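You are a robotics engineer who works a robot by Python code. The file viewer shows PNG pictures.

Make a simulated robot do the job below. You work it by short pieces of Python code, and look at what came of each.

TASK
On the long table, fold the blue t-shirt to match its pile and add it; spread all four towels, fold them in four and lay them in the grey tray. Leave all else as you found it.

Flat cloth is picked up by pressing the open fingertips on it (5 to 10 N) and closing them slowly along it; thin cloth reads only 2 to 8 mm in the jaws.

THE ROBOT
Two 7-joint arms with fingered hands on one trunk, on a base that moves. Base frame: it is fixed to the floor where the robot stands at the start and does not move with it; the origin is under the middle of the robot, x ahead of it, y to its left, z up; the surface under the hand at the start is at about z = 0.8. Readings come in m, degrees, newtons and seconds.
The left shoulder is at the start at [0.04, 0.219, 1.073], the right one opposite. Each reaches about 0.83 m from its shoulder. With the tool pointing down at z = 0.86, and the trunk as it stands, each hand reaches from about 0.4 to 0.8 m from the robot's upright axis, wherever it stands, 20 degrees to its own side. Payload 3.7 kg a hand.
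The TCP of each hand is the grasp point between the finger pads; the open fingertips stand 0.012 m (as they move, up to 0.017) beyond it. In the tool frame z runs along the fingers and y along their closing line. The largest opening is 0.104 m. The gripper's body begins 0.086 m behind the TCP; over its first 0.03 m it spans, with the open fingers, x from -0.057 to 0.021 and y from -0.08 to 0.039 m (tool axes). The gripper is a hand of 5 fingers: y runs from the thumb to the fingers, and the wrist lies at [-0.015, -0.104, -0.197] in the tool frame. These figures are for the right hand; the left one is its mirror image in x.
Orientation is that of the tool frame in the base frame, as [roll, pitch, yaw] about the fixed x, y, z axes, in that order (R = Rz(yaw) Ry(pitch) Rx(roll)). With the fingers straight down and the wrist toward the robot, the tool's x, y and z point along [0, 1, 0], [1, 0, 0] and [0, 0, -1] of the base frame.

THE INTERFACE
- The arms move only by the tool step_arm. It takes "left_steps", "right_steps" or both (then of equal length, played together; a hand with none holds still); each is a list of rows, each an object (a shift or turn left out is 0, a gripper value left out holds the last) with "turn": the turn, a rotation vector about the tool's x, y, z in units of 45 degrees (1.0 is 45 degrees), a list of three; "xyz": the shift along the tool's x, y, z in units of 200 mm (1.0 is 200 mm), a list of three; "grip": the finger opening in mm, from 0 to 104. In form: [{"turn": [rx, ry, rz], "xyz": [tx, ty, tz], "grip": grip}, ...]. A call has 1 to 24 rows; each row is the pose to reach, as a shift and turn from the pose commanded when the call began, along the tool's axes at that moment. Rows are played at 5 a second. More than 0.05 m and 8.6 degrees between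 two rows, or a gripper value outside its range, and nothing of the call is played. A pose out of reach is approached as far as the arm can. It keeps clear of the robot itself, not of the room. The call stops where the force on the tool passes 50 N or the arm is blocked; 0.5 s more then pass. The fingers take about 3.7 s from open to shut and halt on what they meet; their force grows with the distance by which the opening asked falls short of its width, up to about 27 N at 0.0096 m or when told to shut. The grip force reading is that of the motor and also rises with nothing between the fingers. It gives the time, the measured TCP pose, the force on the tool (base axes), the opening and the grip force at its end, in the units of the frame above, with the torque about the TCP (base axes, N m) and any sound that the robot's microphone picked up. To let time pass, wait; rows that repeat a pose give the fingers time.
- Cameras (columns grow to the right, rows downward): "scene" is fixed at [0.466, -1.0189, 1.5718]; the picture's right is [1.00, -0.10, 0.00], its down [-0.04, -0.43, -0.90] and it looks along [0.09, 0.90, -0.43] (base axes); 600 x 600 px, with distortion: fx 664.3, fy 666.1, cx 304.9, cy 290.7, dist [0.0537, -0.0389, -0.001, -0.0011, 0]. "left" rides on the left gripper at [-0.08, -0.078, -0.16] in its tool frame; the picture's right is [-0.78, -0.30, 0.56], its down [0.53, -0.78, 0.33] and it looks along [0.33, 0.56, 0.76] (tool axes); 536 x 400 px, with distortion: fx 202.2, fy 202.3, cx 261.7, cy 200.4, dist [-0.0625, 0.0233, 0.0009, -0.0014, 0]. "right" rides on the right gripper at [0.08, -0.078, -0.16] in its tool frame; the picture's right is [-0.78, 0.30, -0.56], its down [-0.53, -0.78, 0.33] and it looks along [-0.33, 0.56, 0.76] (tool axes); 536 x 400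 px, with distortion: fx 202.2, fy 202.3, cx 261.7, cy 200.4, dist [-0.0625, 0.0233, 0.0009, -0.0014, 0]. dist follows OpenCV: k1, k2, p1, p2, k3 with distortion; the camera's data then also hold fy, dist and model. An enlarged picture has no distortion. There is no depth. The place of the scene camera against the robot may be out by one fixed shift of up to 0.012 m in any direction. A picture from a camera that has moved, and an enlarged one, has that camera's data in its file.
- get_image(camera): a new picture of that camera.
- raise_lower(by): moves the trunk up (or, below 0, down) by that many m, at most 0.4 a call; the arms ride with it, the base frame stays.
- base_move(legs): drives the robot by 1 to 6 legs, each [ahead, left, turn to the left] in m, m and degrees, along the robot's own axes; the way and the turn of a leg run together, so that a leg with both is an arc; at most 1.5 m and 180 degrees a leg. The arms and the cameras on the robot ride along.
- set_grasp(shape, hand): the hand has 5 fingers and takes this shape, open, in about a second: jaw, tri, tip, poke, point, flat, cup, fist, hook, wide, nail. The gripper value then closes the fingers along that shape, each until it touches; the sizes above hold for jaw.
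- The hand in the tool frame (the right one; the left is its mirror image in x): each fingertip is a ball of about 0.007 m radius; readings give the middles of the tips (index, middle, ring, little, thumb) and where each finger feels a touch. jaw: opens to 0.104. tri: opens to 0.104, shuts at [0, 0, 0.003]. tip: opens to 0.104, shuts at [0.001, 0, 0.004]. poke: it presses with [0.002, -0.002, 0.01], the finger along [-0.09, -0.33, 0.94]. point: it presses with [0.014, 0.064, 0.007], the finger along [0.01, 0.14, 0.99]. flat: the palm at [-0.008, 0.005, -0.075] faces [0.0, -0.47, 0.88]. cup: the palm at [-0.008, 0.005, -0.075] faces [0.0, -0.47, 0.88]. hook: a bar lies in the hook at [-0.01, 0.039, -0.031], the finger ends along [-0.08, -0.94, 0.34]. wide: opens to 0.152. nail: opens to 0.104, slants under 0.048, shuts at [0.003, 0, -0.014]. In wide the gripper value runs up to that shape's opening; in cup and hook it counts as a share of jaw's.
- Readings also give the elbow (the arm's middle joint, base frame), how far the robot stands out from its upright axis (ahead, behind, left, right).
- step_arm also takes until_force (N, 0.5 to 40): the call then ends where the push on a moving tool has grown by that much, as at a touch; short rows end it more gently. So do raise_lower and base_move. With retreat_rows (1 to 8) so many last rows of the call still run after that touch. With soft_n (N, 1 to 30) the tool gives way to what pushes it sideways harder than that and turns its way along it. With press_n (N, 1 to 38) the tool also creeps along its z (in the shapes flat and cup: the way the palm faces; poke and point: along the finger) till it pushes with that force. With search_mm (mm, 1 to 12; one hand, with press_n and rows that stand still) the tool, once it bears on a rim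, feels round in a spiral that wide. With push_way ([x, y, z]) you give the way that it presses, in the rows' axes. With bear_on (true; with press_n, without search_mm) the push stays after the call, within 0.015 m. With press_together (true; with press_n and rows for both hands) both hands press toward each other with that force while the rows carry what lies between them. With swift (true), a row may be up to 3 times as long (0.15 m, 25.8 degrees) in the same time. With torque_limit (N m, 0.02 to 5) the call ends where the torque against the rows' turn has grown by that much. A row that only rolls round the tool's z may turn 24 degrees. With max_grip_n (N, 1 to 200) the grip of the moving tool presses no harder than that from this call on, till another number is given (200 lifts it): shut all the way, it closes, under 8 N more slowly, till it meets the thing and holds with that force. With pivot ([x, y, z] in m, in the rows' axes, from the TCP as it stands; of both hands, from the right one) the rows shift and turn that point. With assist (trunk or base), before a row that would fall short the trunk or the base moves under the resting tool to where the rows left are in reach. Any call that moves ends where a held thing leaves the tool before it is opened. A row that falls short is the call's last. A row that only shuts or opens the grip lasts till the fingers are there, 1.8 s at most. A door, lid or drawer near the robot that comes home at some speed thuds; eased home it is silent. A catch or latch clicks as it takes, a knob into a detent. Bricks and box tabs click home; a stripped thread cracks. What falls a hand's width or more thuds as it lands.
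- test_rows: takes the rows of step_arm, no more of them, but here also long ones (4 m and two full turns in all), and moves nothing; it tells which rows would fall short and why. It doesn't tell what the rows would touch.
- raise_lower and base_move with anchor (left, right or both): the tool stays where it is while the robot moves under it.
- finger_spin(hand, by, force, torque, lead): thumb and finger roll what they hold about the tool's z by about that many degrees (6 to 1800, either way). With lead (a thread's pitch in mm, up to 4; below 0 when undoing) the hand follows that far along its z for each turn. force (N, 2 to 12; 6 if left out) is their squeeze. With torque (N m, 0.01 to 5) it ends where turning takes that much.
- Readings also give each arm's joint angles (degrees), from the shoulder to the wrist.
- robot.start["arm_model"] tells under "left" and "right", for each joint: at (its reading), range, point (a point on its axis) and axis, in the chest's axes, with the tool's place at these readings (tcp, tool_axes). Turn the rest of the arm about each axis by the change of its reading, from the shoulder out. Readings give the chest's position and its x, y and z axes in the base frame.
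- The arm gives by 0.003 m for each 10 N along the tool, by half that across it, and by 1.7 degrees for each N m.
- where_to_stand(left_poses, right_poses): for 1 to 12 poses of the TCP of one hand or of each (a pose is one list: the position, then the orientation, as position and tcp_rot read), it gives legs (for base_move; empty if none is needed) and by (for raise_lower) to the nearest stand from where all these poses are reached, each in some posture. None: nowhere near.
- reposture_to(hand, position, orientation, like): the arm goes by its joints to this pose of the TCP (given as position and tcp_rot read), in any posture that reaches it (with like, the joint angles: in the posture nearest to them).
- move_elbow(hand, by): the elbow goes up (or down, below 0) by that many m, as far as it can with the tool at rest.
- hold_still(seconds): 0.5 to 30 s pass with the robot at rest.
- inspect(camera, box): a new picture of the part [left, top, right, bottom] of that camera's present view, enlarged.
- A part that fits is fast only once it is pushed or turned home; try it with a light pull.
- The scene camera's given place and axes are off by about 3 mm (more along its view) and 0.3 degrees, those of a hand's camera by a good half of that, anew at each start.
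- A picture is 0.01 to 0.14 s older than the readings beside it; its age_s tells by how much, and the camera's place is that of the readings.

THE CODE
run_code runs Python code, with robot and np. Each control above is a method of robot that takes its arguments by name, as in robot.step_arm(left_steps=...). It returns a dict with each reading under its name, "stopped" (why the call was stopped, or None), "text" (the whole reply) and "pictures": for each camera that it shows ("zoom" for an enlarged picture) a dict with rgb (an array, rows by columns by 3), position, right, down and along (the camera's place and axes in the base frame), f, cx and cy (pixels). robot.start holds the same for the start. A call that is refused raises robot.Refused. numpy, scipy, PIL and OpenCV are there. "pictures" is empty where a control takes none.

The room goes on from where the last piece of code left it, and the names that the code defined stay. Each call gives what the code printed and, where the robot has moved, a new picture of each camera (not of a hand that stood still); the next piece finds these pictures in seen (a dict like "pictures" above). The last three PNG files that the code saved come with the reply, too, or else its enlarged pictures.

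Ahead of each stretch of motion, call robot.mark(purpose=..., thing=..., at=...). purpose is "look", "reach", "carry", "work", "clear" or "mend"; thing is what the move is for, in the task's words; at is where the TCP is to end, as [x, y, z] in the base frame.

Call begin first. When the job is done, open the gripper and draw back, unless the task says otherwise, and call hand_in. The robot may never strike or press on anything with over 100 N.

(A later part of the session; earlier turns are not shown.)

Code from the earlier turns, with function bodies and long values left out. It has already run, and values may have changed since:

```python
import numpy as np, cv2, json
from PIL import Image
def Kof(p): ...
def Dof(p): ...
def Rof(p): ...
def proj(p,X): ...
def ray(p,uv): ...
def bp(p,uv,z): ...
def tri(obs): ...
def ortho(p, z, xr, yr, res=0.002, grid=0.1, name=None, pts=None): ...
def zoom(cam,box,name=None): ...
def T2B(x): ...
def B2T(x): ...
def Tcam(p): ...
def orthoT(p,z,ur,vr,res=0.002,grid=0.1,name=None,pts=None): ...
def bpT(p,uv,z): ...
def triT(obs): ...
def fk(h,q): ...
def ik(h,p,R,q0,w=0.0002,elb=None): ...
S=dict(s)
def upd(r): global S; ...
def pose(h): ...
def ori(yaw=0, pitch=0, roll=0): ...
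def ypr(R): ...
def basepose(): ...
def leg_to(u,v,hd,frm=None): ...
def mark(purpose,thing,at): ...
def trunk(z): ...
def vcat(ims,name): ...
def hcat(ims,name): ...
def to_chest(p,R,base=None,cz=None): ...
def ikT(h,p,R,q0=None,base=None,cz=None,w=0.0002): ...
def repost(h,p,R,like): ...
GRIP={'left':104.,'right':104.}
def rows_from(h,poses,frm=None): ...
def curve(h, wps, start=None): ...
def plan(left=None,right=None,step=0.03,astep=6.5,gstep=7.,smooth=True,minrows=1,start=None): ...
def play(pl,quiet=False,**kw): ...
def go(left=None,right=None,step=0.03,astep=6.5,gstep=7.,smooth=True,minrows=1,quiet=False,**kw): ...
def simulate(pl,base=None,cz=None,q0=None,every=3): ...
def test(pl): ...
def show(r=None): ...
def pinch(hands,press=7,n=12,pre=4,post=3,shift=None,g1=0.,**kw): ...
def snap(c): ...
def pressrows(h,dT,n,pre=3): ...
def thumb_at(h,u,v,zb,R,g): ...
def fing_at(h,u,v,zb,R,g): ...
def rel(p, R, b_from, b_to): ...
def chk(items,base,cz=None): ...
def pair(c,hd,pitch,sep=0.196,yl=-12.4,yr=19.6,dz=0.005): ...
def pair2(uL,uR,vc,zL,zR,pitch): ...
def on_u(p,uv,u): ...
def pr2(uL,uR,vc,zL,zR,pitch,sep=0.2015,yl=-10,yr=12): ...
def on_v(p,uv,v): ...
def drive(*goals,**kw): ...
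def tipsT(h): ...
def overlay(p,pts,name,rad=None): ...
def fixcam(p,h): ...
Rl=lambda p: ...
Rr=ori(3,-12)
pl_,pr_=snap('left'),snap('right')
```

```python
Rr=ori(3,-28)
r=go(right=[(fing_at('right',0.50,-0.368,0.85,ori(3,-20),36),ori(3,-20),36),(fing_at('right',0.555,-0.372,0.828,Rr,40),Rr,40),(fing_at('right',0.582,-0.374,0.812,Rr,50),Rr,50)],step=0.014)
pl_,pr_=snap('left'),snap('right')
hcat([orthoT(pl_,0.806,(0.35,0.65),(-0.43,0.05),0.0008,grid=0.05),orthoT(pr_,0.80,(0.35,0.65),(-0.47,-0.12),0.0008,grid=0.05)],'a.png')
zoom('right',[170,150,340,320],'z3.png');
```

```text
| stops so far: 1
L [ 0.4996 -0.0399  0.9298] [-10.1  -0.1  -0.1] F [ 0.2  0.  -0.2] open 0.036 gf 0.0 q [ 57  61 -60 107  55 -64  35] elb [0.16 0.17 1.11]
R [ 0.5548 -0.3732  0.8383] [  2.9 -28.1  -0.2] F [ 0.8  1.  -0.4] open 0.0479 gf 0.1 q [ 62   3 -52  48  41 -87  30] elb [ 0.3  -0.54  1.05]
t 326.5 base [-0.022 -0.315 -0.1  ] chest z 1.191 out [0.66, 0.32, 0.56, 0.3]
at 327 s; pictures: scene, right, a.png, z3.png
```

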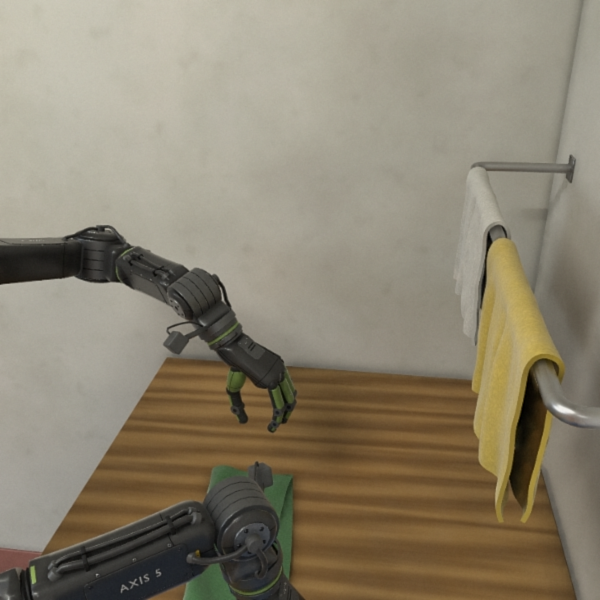

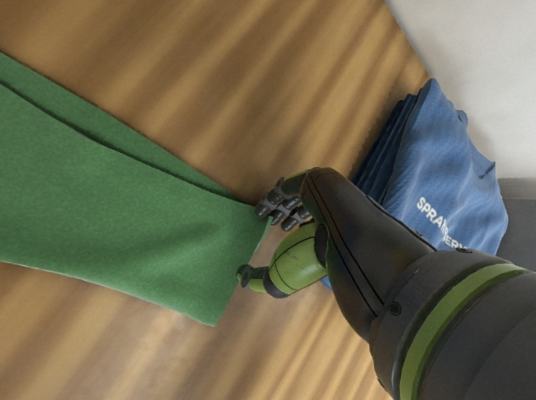

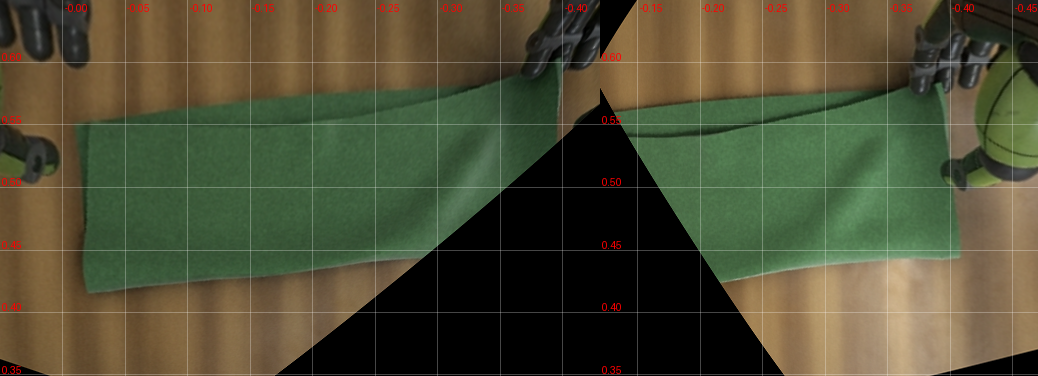

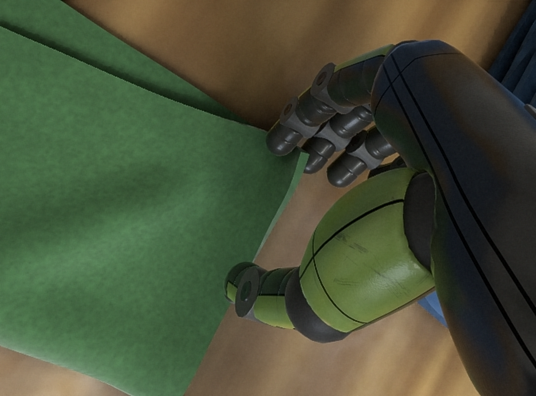

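```python
import inspect as _i
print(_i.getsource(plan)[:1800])
pL=snap('left');pR=snap('right');pS=snap('scene')
hcat([Image.fromarray(pL['rgb']),Image.fromarray(pR['rgb'])],'a.png')
Image.fromarray(pS['rgb']).save('s.png')
z=zoom('right',[150,80,400,300],'z.png')
show(); print(tipsT('right')); print(S['text'])
```

```text
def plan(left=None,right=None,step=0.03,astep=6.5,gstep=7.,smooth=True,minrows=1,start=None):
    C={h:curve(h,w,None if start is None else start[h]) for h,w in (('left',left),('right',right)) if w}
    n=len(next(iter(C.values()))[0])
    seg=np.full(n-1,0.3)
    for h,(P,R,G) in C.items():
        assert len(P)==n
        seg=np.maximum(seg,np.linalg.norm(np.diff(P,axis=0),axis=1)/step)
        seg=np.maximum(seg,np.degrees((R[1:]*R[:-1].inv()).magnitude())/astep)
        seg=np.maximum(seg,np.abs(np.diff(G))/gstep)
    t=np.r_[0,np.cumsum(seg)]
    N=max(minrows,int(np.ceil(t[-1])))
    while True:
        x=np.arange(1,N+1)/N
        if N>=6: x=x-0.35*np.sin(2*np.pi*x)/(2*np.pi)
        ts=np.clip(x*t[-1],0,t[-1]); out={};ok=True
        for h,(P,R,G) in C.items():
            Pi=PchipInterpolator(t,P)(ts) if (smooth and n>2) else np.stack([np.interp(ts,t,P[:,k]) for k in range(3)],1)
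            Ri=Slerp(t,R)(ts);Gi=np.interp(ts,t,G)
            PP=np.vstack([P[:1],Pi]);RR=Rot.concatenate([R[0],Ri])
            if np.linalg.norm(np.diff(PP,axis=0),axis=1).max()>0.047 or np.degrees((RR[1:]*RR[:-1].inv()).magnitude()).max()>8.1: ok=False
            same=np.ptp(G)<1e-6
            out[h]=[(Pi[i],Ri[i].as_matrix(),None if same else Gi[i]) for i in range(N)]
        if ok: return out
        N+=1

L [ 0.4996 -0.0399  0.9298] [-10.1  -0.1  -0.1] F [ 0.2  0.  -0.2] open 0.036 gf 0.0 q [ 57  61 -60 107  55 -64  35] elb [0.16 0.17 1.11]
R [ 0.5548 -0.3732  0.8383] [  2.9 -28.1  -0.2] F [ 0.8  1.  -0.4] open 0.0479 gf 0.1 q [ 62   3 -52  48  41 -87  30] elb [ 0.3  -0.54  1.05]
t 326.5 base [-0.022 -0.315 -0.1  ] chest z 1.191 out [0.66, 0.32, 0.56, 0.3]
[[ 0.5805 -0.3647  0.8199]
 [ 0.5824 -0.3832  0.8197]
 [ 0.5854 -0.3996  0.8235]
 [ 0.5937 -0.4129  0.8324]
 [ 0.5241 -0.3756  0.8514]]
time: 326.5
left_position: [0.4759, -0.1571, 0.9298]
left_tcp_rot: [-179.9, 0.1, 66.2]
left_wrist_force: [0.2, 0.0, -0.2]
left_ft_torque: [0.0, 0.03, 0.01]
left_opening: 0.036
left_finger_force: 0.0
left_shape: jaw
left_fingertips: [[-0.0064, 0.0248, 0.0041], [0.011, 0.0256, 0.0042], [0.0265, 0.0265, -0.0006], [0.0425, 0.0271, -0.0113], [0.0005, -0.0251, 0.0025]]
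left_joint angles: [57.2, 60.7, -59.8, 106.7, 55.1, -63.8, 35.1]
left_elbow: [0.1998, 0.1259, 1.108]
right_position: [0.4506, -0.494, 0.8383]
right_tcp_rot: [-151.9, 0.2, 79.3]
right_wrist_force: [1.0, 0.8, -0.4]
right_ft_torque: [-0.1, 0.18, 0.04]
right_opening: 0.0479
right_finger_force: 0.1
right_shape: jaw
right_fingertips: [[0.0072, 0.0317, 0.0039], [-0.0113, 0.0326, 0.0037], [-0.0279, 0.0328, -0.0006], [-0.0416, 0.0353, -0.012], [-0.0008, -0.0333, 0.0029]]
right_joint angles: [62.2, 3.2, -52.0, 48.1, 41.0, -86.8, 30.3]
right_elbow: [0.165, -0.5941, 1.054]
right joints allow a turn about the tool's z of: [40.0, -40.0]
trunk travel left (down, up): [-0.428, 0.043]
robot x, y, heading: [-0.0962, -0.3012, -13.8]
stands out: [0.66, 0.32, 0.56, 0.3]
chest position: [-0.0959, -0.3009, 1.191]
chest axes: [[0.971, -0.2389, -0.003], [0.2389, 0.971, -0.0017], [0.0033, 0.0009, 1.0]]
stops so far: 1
at 327 s; pictures: a.png, s.png, z.png
```

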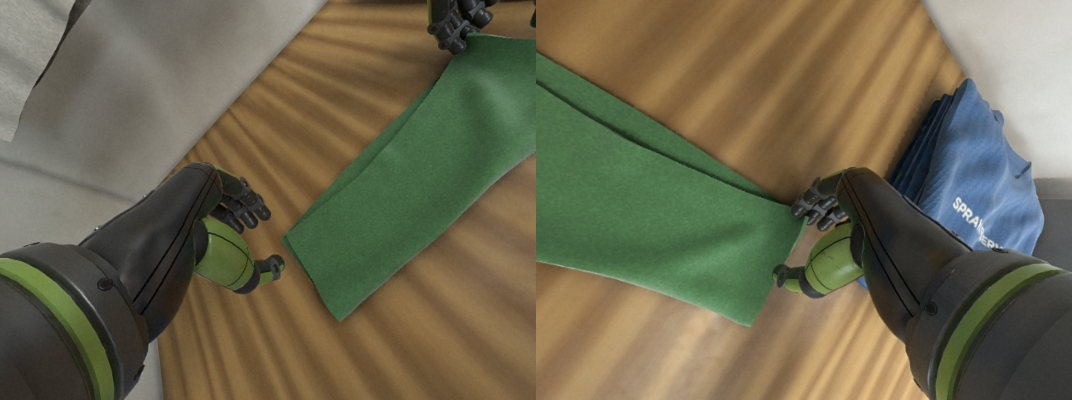

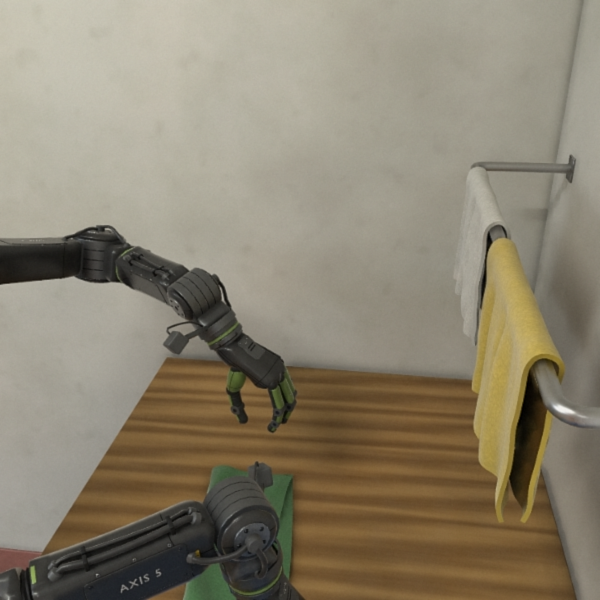

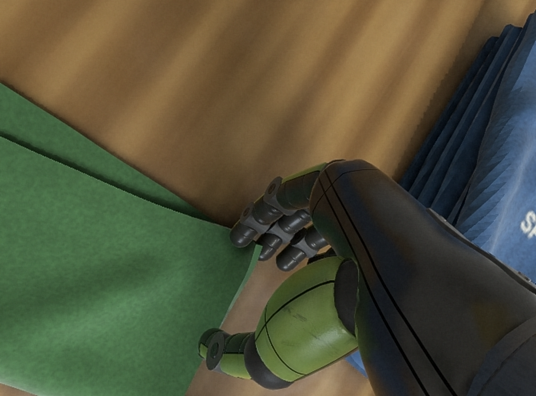

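```python
I1=orthoT(pL,0.806,(0.3,0.7),(-0.45,0.1),0.001,0.05,'o1.png')
I2=orthoT(pR,0.80,(0.3,0.7),(-0.5,0.0),0.001,0.05,'o2.png')
b=tuple(basepose())
for yaw in (-90,-75,-60,-45):
    chk([('left',np.array([0.487,-0.05,0.82]),ori(yaw,0)),('left',np.array([0.5,-0.21,0.98]),ori(yaw,-5)),('left',np.array([0.51,-0.36,0.835]),ori(yaw,-25))],b)
```

```text
l rel [ 0.51  0.27 -0.37] [-89.9  -0.    0. ] [ 42  35 -29  66  81 -90 -81] elb [0.21 0.08 1.  ] elb rel [ 0.23  0.39 -0.19] wr rel [ 0.52  0.37 -0.17] 
l rel [ 0.52  0.11 -0.21] [-89.9  -5.   -0. ] [  59   20  -34   79   74 -101  -48] elb [0.29 0.   1.05] elb rel [ 0.31  0.32 -0.14] wr rel [ 0.54  0.19 -0.01] 
l rel [ 0.53 -0.04 -0.36] [-89.9 -25.    0. ] [ 64  -8 -60  43  57 -83 -47] elb [ 0.3  -0.16  1.06] elb rel [ 0.32  0.16 -0.13] wr rel [ 0.55 -0.03 -0.13] 
l rel [ 0.51  0.27 -0.37] [-74.9  -0.    0. ] [ 35  36 -23  75  76 -83 -66] elb [0.18 0.08 0.99] elb rel [ 0.21  0.4  -0.2 ] wr rel [ 0.5   0.37 -0.17] 
l rel [ 0.52  0.11 -0.21] [-74.9  -5.    0. ] [ 56  21 -32  86  67 -98 -33] elb [0.28 0.01 1.04] elb rel [ 0.3   0.32 -0.16] wr rel [ 0.51  0.19 -0.01] 
l rel [ 0.53 -0.04 -0.36] [-74.9 -25.    0. ] [ 62  -8 -55  46  50 -84 -32] elb [ 0.3  -0.15  1.05] elb rel [ 0.32  0.16 -0.14] wr rel [ 0.54 -0.03 -0.13] 
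l rel [ 0.51  0.27 -0.37] [-59.9  -0.    0. ] [ 30  40 -23  83  73 -74 -48] elb [0.16 0.1  0.98] elb rel [ 0.18  0.42 -0.21] wr rel [ 0.47  0.36 -0.17] 
l rel [ 0.52  0.11 -0.21] [-59.9  -5.   -0. ] [ 54  23 -34  92  61 -94 -17] elb [0.27 0.02 1.03] elb rel [ 0.29  0.33 -0.16] wr rel [ 0.49  0.19 -0.01] 
l rel [ 0.53 -0.04 -0.36] [-59.9 -25.    0. ] [ 61  -7 -56  48  47 -83 -16] elb [ 0.3  -0.15  1.05] elb rel [ 0.32  0.17 -0.14] wr rel [ 0.54 -0.03 -0.13] 
l rel [ 0.51  0.27 -0.37] [-44.9  -0.    0. ] [ 26  41 -23  90  64 -67 -29] elb [0.14 0.11 0.98] elb rel [ 0.16  0.42 -0.21] wr rel [ 0.45  0.35 -0.17] 
l rel [ 0.52  0.11 -0.21] [-44.9  -5.    0. ] [ 53  24 -35  98  54 -93   0] elb [0.26 0.02 1.03] elb rel [ 0.29  0.34 -0.16] wr rel [ 0.47  0.18 -0.01] 
l rel [ 0.53 -0.04 -0.36] [-44.9 -25.   -0. ] [ 60  -6 -56  51  44 -84   0] elb [ 0.3  -0.14  1.04] elb rel [ 0.32  0.17 -0.15] wr rel [ 0.53 -0.03 -0.13]
at 327 s; pictures: o1.png, o2.png
```

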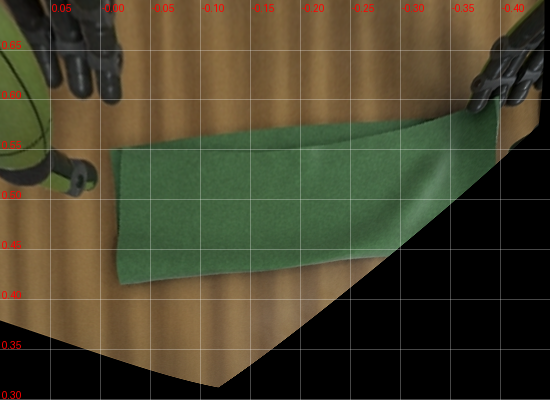

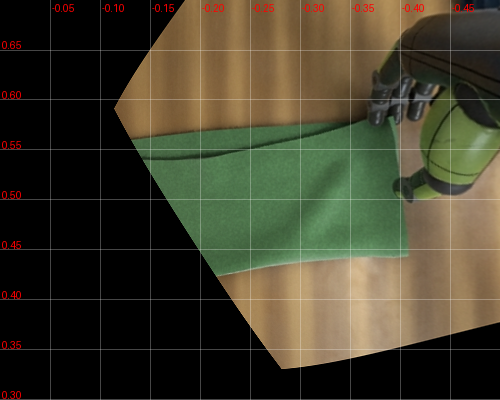

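```python
print([j['range'] for j in robot.start['arm_model']['left']['joints']] if 'joints' in robot.start['arm_model']['left'] else robot.start['arm_model']['left'])
Rg=ori(-85,0)
pg=thumb_at('left',0.479,-0.029,0.806,Rg,52); print(pg)
pl=plan(left=[(pg+[0,0,0.06],ori(-70,0),52),(pg+[0,0,0.008],Rg,52)])
simulate(pl,every=2); test(pl)
```

```text
{'at': [168.78, -7.03, -107.7, 30.21, 130.66, -115.02, 39.53], 'range': [[-66.0, 170.0], [-23.0, 147.0], [-147.0, 147.0], [2.0, 144.0], [-164.0, 164.0], [-115.0, 115.0], [-172.0, 172.0]], 'point': [[0.0406, 0.1527, 0.0003], [0.0406, 0.2213, 0.0001], [0.059, 0.2098, 0.0928], [0.1075, 0.1641, 0.3055], [0.1334, 0.1249, 0.389], [0.1943, 0.0094, 0.5393], [0.2274, 0.0097, 0.4954]], 'axis': [[0.0, -1.0, 0.002], [-0.9808, 0.0004, 0.1951], [-0.1936, 0.1205, -0.9736], [0.9416, 0.3015, -0.1499], [-0.3059, 0.5801, -0.7549], [-0.5069, -0.7704, -0.3866], [-0.6009, -0.0057, 0.7993]], 'slides': [False, False, False, False, False, False, False], 'tcp': [0.2986, -0.0043, 0.3419], 'tool_axes': [[-0.0024, 1.0, 0.0053], [1.0, 0.0024, -0.0011], [-0.0011, 0.0053, -1.0]]}
[ 0.4819 -0.0624  0.8165]
l 0 [ 0.498 -0.042  0.93 ] [ 57  61 -60 107  57 -62  31] elb [0.17 0.17 1.11] 
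l 2 [ 0.493 -0.048  0.927] [ 57  62 -60 105  64 -59  18] elb [0.16 0.18 1.11] 
l 4 [ 0.488 -0.055  0.919] [ 56  61 -59 102  75 -56   0] elb [0.16 0.18 1.11] 
l 6 [ 0.484 -0.06   0.903] [ 55  59 -58  96  87 -58 -24] elb [0.17 0.17 1.1 ] 
l 8 [ 0.482 -0.062  0.883] [ 54  55 -57  88  95 -63 -45] elb [0.18 0.16 1.08] 
l 10 [ 0.482 -0.062  0.857] [ 53  51 -57  80  99 -68 -61] elb [0.2  0.14 1.07] 
l 12 [ 0.482 -0.062  0.824] [ 52  47 -58  72 101 -71 -73] elb [0.21 0.12 1.06] 
every row is in reach
left fingertips at the last pose, as now bent (base frame): [[0.444, -0.198, 0.82], [0.461, -0.201, 0.82], [0.477, -0.204, 0.825], [0.492, -0.208, 0.837], [0.458, -0.15, 0.821]]
at 327 s; pictures: scene
```

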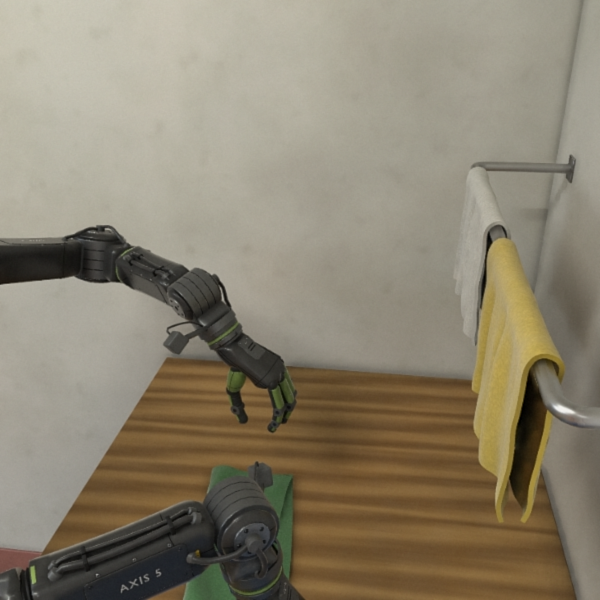

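```python
mark('reach','green towel',pg)
r=play(pl)
pL=snap('left');pS=snap('scene')
z=zoom('left',[130,80,400,330]); overlay(z,[t-[0,0,0.0] for t in tipsT('left')],'z.png',0.007)
orthoT(pL,0.806,(0.35,0.65),(-0.25,0.05),0.0006,0.05,'o1.png');print(tipsT('left'))
```

```text
| stops so far: 1
L [ 0.482  -0.0624  0.8242] [-85.3  -0.   -0.2] F [0.4 0.4 0.3] open 0.0511 gf 0.0 q [ 54  47 -62  72 103 -70 -74] elb [0.21 0.12 1.07]
R [ 0.5556 -0.3738  0.838 ] [  2.8 -28.   -0.2] F [ 0.6  1.3 -0.5] open 0.0479 gf 0.1 q [ 62   3 -52  48  41 -87  30] elb [ 0.3  -0.54  1.05]
t 329.5 base [-0.022 -0.315 -0.1  ] chest z 1.1906 out [0.66, 0.32, 0.52, 0.3]
[[ 0.4795 -0.0956  0.82  ]
 [ 0.4962 -0.0946  0.8205]
 [ 0.5123 -0.0919  0.8246]
 [ 0.527  -0.0952  0.836 ]
 [ 0.4788 -0.0283  0.8203]]
at 330 s; pictures: scene, left, z.png, o1.png
```

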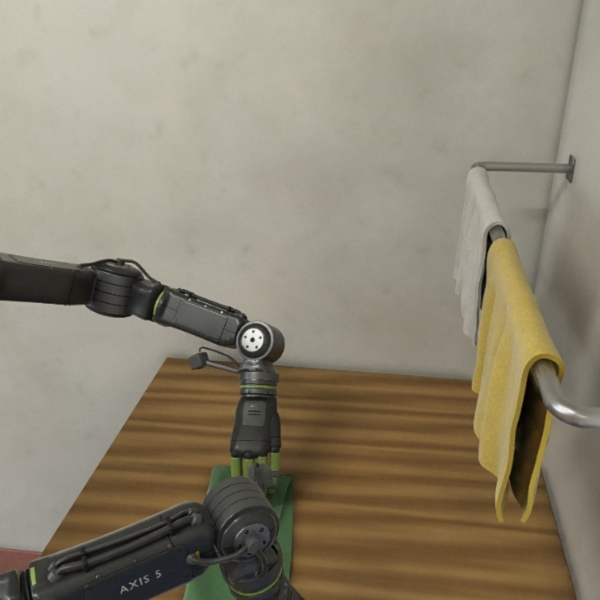

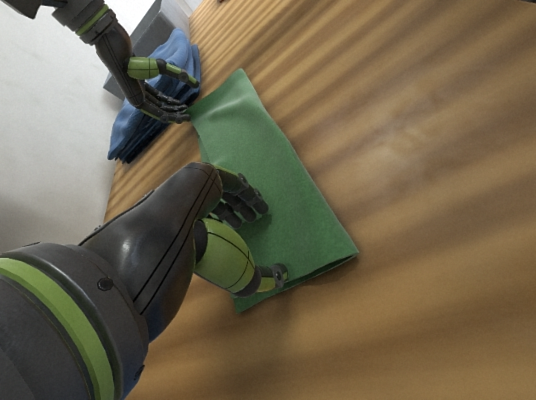

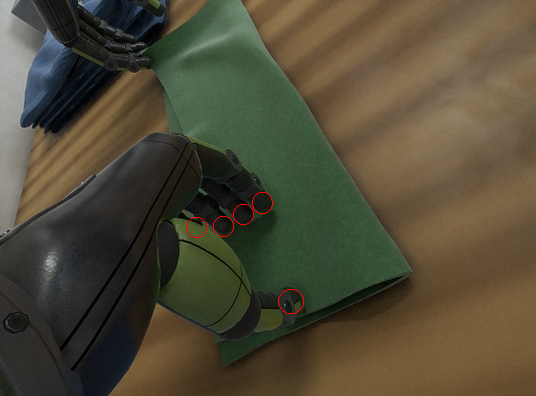

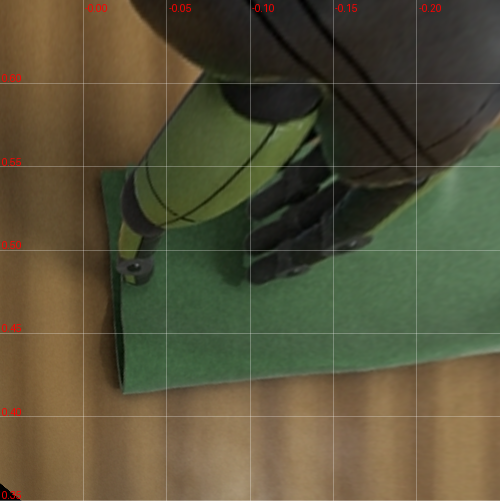

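```python
mark('work','green towel',[0.482,-0.066,0.816])
go(left=[([0.4825,-0.066,0.819],Rg,52)],quiet=True)
r=pinch(['left'],press=7)
pL=snap('left');pR=snap('right')
zoom('left',[130,60,400,330],'z.png'); zoom('right',[150,100,400,330],'z2.png')
```

```text
| left_mean force: [0.12, -0.73, 6.1]
  | right_mean force: [0.9, 1.65, -0.56]
  | stops so far: 1
L [ 0.484  -0.0688  0.814 ] [-84.8   0.5   0.5] F [ 1.3 -2.5  7. ] open 0.0123 gf 26.8 q [ 53  46 -62  71 103 -68 -75] elb [0.21 0.12 1.06]
R [ 0.5551 -0.3736  0.8383] [  2.8 -28.   -0.1] F [ 0.6  2.7 -0.9] open 0.0493 gf 0.1 q [ 62   3 -52  48  41 -87  30] elb [ 0.3  -0.54  1.05]
t 335.3 base [-0.022 -0.315 -0.1  ] chest z 1.1907 out [0.66, 0.32, 0.51, 0.3]
at 335 s; pictures: scene, left, z.png, z2.png
```

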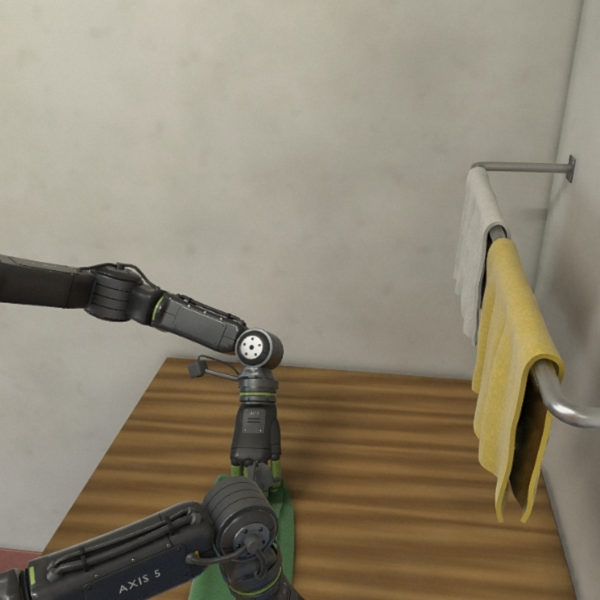

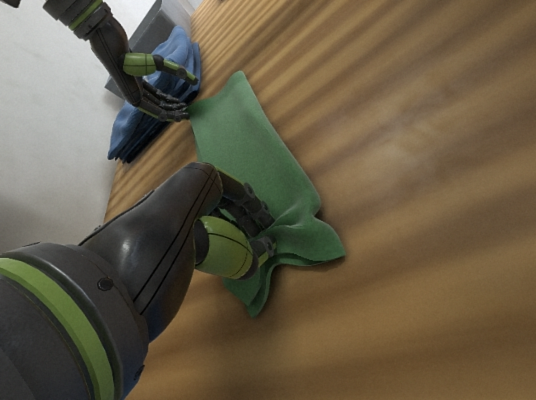

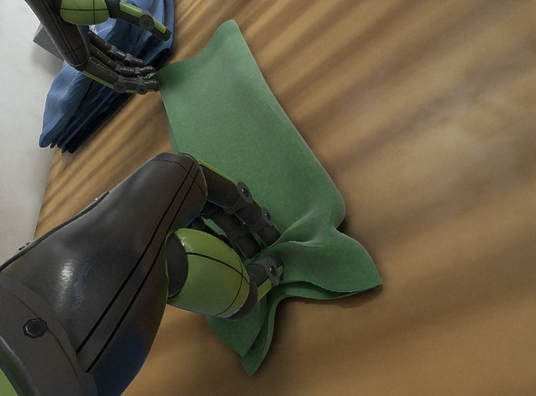

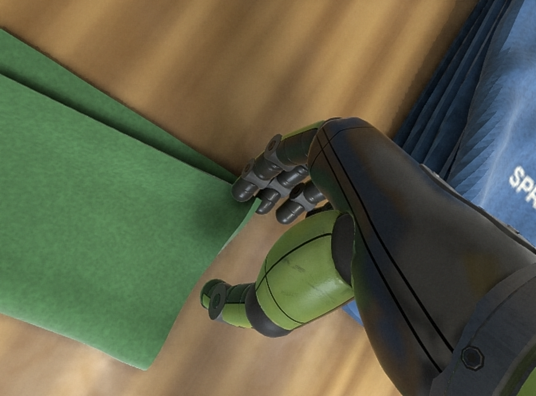

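```python
mark('clear','green towel',pose('right')[0])
r=upd(robot.set_grasp(shape='tip',hand='right')); GRIP['right']=104.; show(r); print(tipsT('right'))
pL=snap('left');pR=snap('right')
zoom('left',[130,30,400,330],'z.png'); zoom('right',[150,100,400,330],'z2.png')
```

```text
| stops so far: 1
L [ 0.4841 -0.0687  0.8141] [-84.8   0.5   0.5] F [ 1.4 -1.8  7.6] open 0.0109 gf 27.6 q [ 53  46 -62  71 103 -68 -75] elb [0.21 0.12 1.06]
R [ 0.5551 -0.3744  0.8381] [  2.7 -28.   -0.3] F [ 1.   1.3 -0.5] open 0.0927 gf 0.0 q [ 62   3 -52  48  41 -87  30] elb [ 0.3  -0.54  1.05]
t 336.3 base [-0.022 -0.315 -0.1  ] chest z 1.1907 out [0.66, 0.32, 0.51, 0.3]
[[ 0.6061 -0.3717  0.8088]
 [ 0.5728 -0.3823  0.8801]
 [ 0.5755 -0.3978  0.8893]
 [ 0.5756 -0.4096  0.8919]
 [ 0.5018 -0.3771  0.8644]]
at 337 s; pictures: scene, right, z.png, z2.png
```

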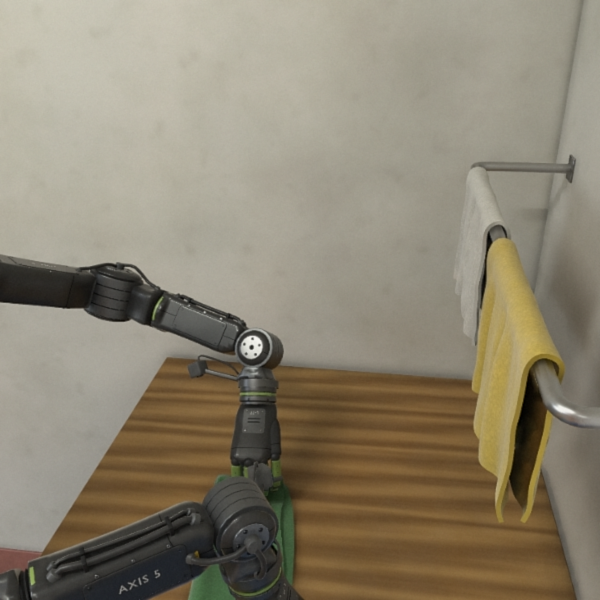

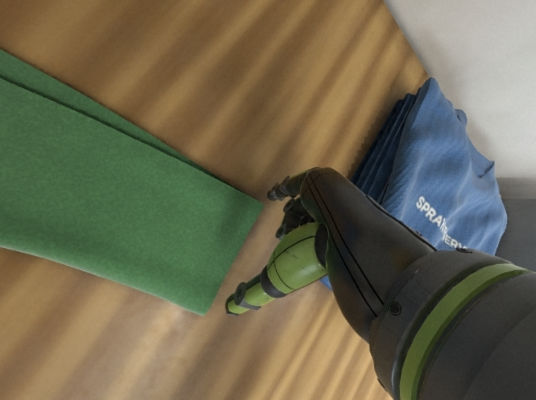

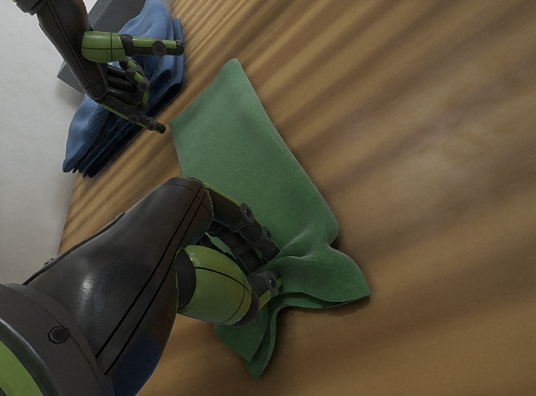

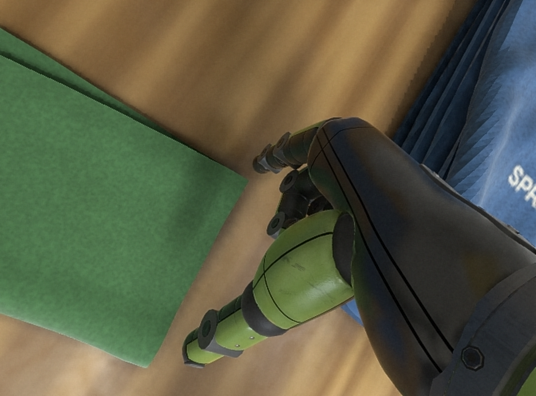

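```python
I1=orthoT(pL,0.808,(0.35,0.65),(-0.45,0.0),0.0008,0.05)
I2=orthoT(pR,0.801,(0.35,0.65),(-0.45,-0.1),0.0008,0.05)
hcat([I1,I2],'o1.png')
```

```text
at 337 s; pictures: o1.png
```

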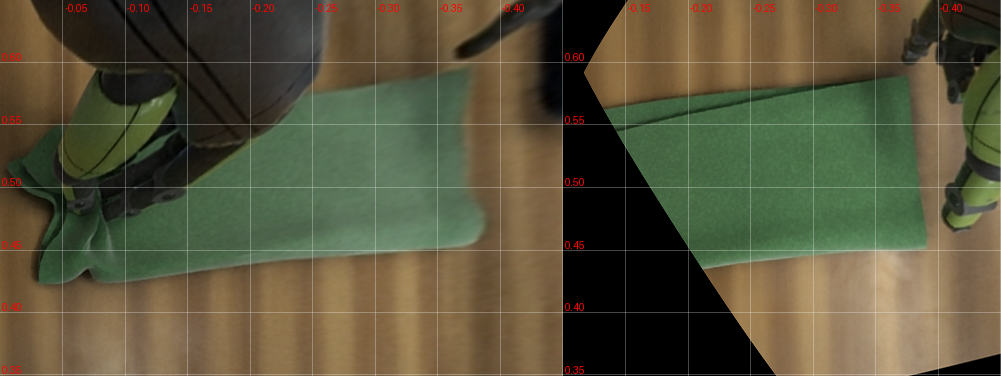

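```python
mark('clear','green towel',[0.47,-0.57,0.93])
go(right=[([0.535,-0.42,0.91],ori(8,-18),None),([0.47,-0.57,0.93],ori(22,0),None)],quiet=True)
r=upd(robot.set_grasp(shape='jaw',hand='right')); GRIP['right']=104.
mark('work','green towel',[0.512,-0.298,0.838])
r=go(left=[([0.489,-0.10,0.865],ori(-85,-4),None),([0.498,-0.185,0.905],ori(-85,-16),None),([0.507,-0.262,0.872],ori(-85,-26),None),([0.512,-0.298,0.840],ori(-85,-30),None)],step=0.02)
pL=snap('left');pR=snap('right')
zoom('left',[130,60,400,330],'z.png'); zoom('right',[0,0,270,270],'z2.png')
```

```text
| stops so far: 1
L [ 0.5117 -0.2961  0.8333] [-84.9 -30.1  -0.1] F [0.4 0.5 1.2] open 0.0063 gf 27.5 q [ 71   4 -80  52  74 -79 -37] elb [ 0.32 -0.1   1.09]
R [ 0.4704 -0.5697  0.9288] [21.8  0.2  0.3] F [0.7 0.3 0. ] open 0.1011 gf 0.1 q [ 38  54 -35 111  56 -72  18] elb [ 0.15 -0.79  1.05]
t 344.5 base [-0.022 -0.315 -0.1  ] chest z 1.1914 out [0.61, 0.32, 0.29, 0.55]
at 345 s; pictures: scene, right, left, z.png, z2.png
```

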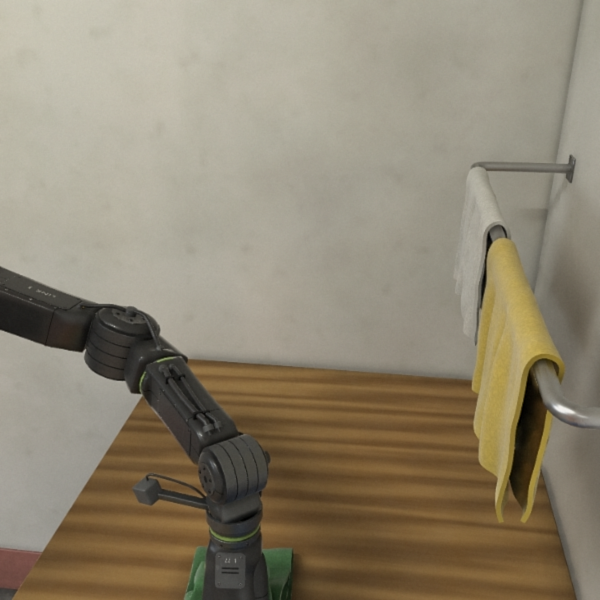

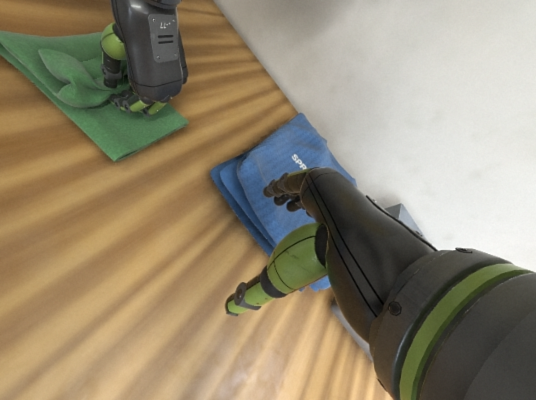

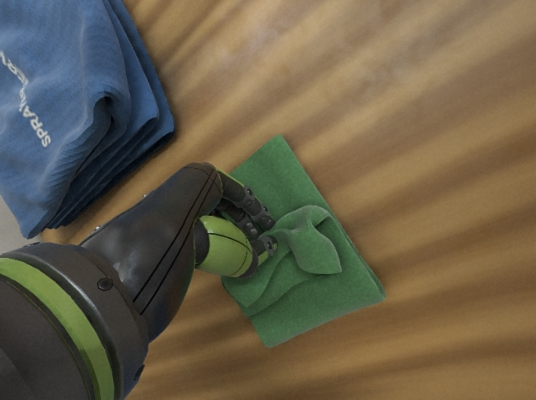

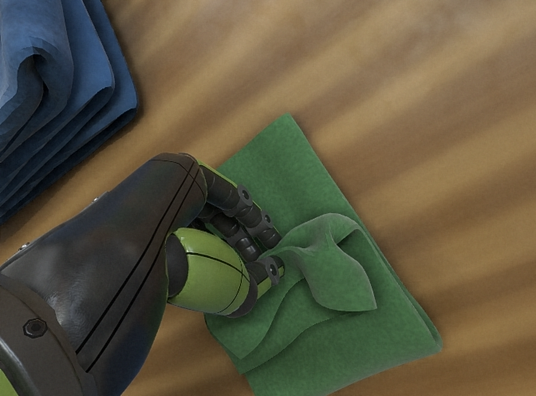

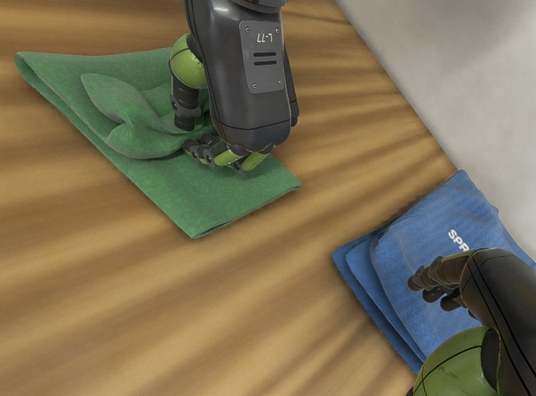

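```python
I1=orthoT(pL,0.812,(0.4,0.65),(-0.45,-0.1),0.0006,0.05)
I2=orthoT(pR,0.803,(0.4,0.65),(-0.45,-0.1),0.0006,0.05)
hcat([I1,I2],'o1.png'); print(tipsT('left'))
zoom('left',[200,150,400,360],'z.png');zoom('right',[20,20,170,150],'z2.png')
```

```text
[[ 0.5046 -0.3049  0.8243]
 [ 0.5247 -0.3023  0.8244]
 [ 0.5387 -0.2987  0.8309]
 [ 0.5568 -0.3053  0.8393]
 [ 0.5106 -0.2902  0.8351]]
at 345 s; pictures: o1.png, z.png, z2.png
```

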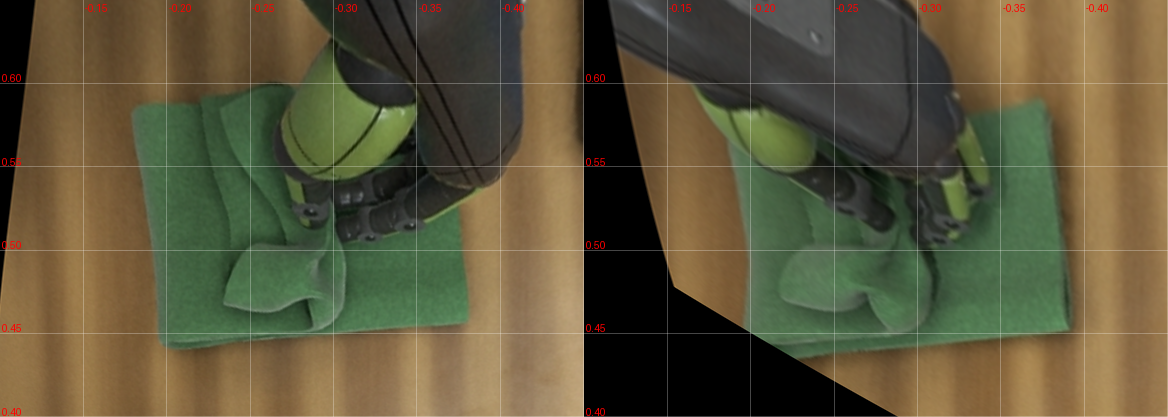

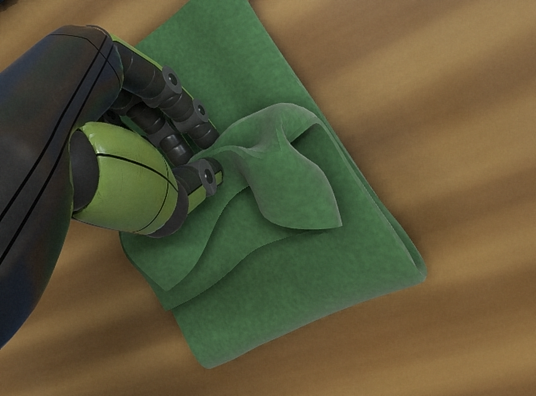

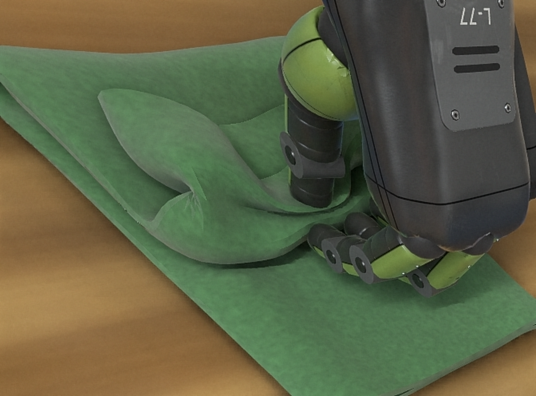

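```python
mark('clear','green towel',[0.515,-0.345,0.90])
r=go(left=[([0.513,-0.308,0.843],ori(-85,-30),28),([0.514,-0.33,0.858],ori(-85,-26),48),([0.515,-0.345,0.90],ori(-85,-18),56)],step=0.012,gstep=5.5)
pL=snap('left');pR=snap('right')
zoom('left',[150,110,400,360],'z.png');zoom('right',[0,0,220,180],'z2.png')
```

```text
| stops so far: 1
L [ 0.5155 -0.345   0.9003] [-85.1 -18.2   0. ] F [ 0.8  0.5 -0.4] open 0.0553 gf 0.1 q [ 75   5 -74  58  80 -78 -36] elb [ 0.32 -0.09  1.11]
R [ 0.4704 -0.5696  0.9288] [21.8  0.2  0.3] F [0.9 0.4 0.1] open 0.1011 gf 0.0 q [ 38  54 -35 111  56 -72  18] elb [ 0.15 -0.79  1.05]
t 347.6 base [-0.022 -0.315 -0.1  ] chest z 1.1906 out [0.61, 0.32, 0.3, 0.55]
at 348 s; pictures: scene, left, z.png, z2.png
```

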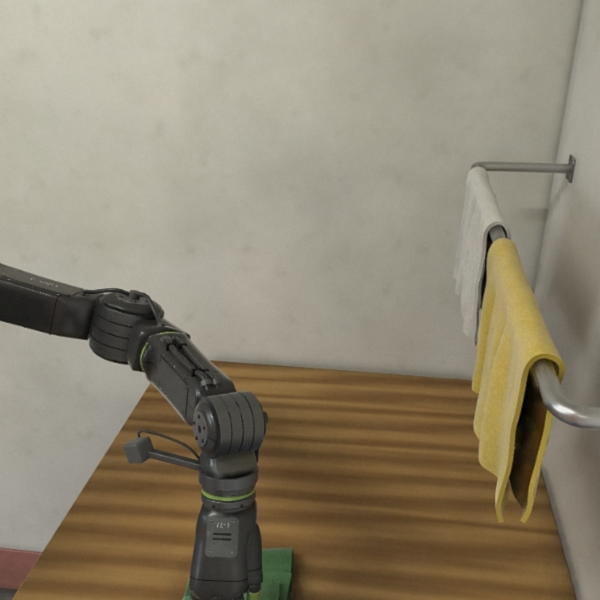

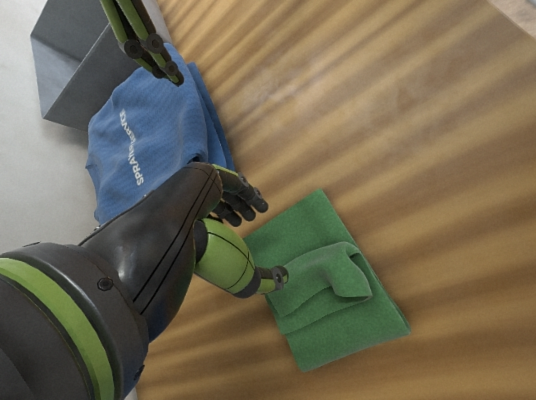

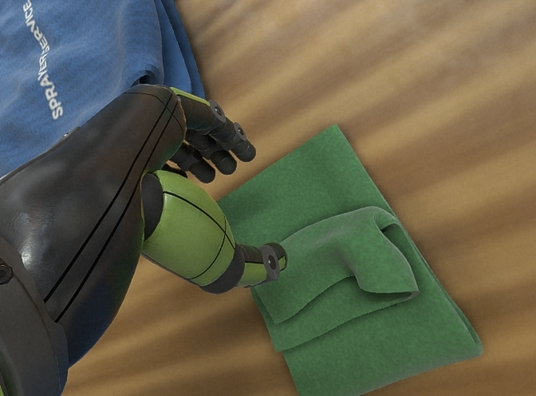

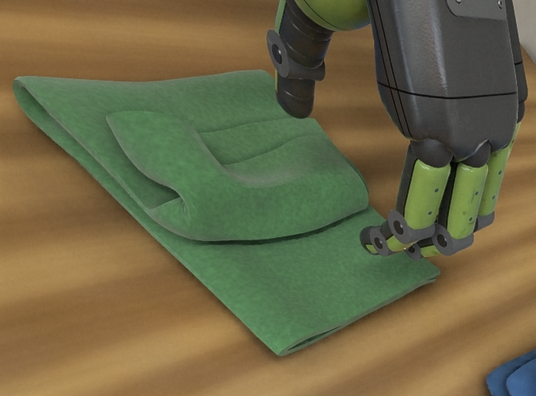

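```python
I1=orthoT(pL,0.820,(0.4,0.65),(-0.45,-0.13),0.0006,0.05)
I2=orthoT(pR,0.812,(0.4,0.65),(-0.45,-0.13),0.0006,0.05)
hcat([I1,I2],'o1.png')
```

```text
at 348 s; pictures: o1.png
```

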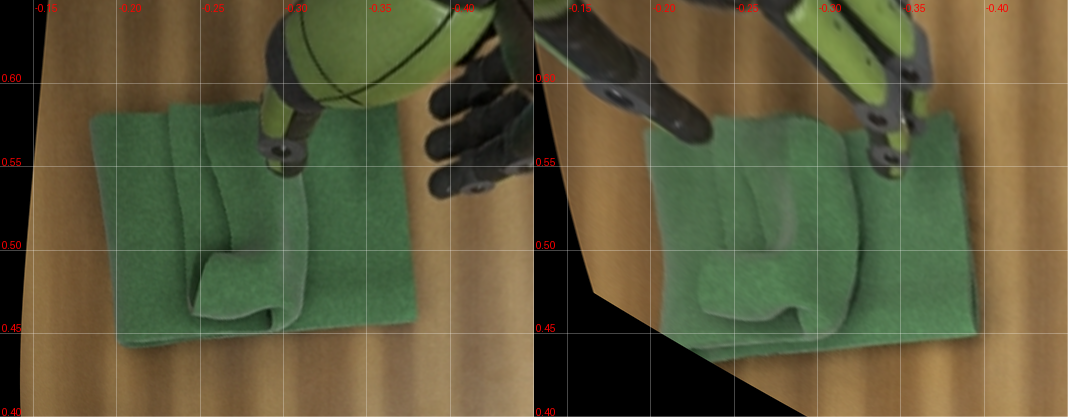

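```python
R1=ori(-85,16)
p1=thumb_at('left',0.490,-0.206,0.826,R1,5); print(p1)
mark('mend','green towel',p1-[0,0,0.016])
go(left=[([0.50,-0.26,0.895],ori(-85,2),22),(p1+[0,0,0.012],R1,6),(p1,R1,5)],step=0.02,gstep=5,quiet=True)
r=go(left=[(p1-[0,0,0.021],R1,None)],step=0.003,until_force=2.5)
print(tipsT('left'))
zoom('left',[180,150,380,350],'z.png');zoom('right',[0,0,200,170],'z2.png')
```

```text
[ 0.4908 -0.2146  0.8391]
STOPPED: stopped in row 7 (left hand): the force on the tool changed by as much as was asked; the commanded pose now lies on the row's line, as far along as the tool got
  | stops so far: 1
L [ 0.4904 -0.2144  0.8221] [-85.1  15.6  -0. ] F [-0.4  0.   2.2] open 0.0059 gf 0.0 q [ 47  33 -54  71 104 -62 -72] elb [0.22 0.06 1.01]
R [ 0.4704 -0.5693  0.9289] [21.8  0.2  0.3] F [0.7 0.2 0. ] open 0.1011 gf 0.1 q [ 38  54 -35 111  56 -72  18] elb [ 0.15 -0.79  1.05]
t 352.3 base [-0.022 -0.315 -0.1  ] chest z 1.1904 out [0.58, 0.32, 0.46, 0.55]
[[ 0.485  -0.225   0.8208]
 [ 0.502  -0.2245  0.821 ]
 [ 0.5183 -0.2219  0.8235]
 [ 0.5347 -0.2189  0.8369]
 [ 0.4904 -0.2055  0.8164]]
at 352 s; pictures: scene, left, z.png, z2.png
```

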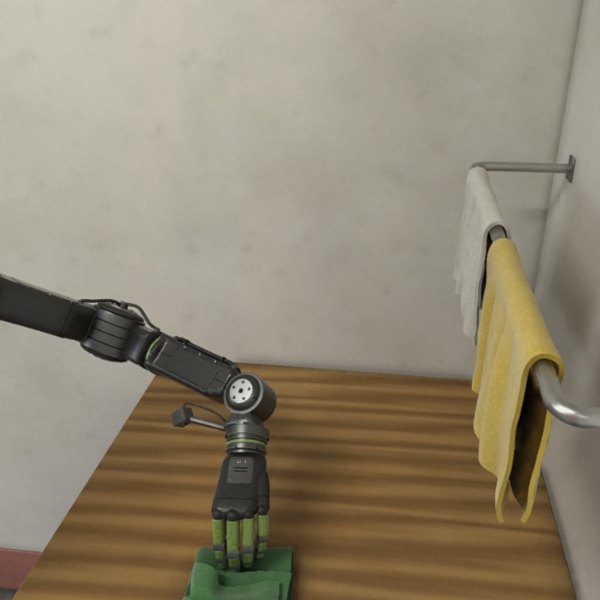

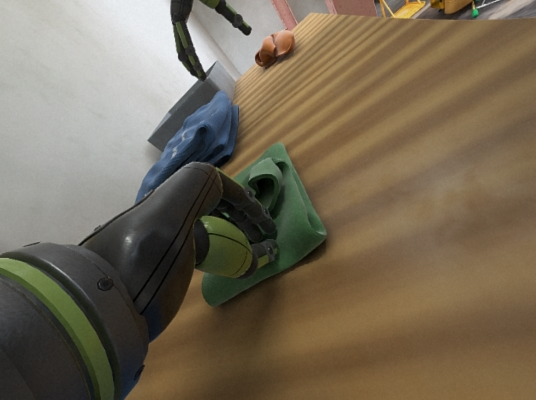

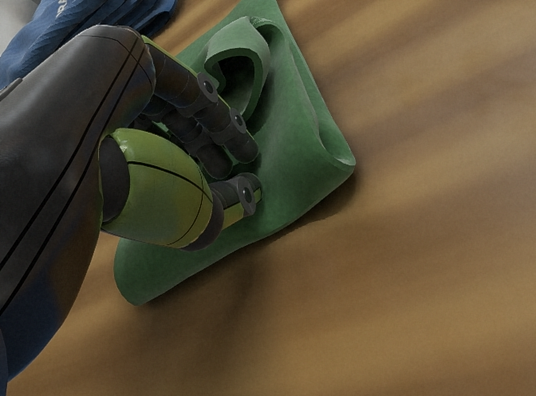

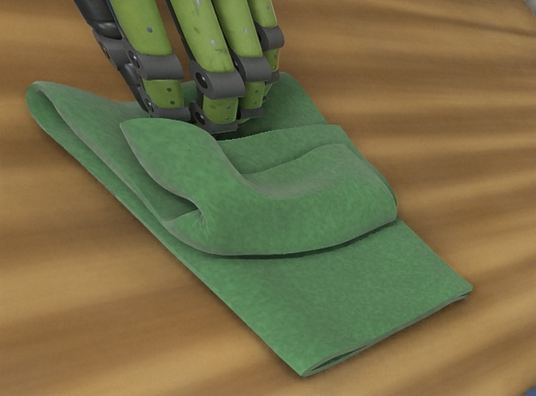

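```python
rows=[]
for g in np.linspace(10,100,19):
    pt=np.degrees(np.arcsin(0.0066/(g/1000+0.015)));pt=min(pt,15)
    Rr=ori(-85,pt); rows.append((thumb_at('left',0.490,-0.206,0.8088,Rr,g),Rr,float(g)))
rows+= [rows[-1]]*2
mark('mend','green towel',rows[-1][0])
r=play({'left':rows}); print(tipsT('left'))
zoom('left',[150,110,400,360],'z.png');zoom('right',[0,0,220,180],'z2.png')
```

```text
| left_mean force: [0.3, 0.21, 1.09]
  | right_mean force: [0.56, 0.03, 0.09]
  | stops so far: 1
L [ 0.495  -0.2627  0.8226] [-84.9   3.3  -0.1] F [-0.1  0.3  1. ] open 0.0924 gf 0.1 q [ 55  26 -63  72  89 -63 -54] elb [0.26 0.03 1.03]
R [ 0.4704 -0.5695  0.9289] [21.8  0.2  0.3] F [0.5 0.2 0. ] open 0.1011 gf 0.0 q [ 38  54 -35 111  56 -72  18] elb [ 0.15 -0.79  1.05]
t 356.8 base [-0.022 -0.315 -0.1  ] chest z 1.1904 out [0.59, 0.32, 0.42, 0.55]
[[ 0.4945 -0.3188  0.8225]
 [ 0.5111 -0.3196  0.8216]
 [ 0.5283 -0.3181  0.8248]
 [ 0.5425 -0.3131  0.8433]
 [ 0.4885 -0.2073  0.8176]]
at 357 s; pictures: scene, left, z.png, z2.png
```

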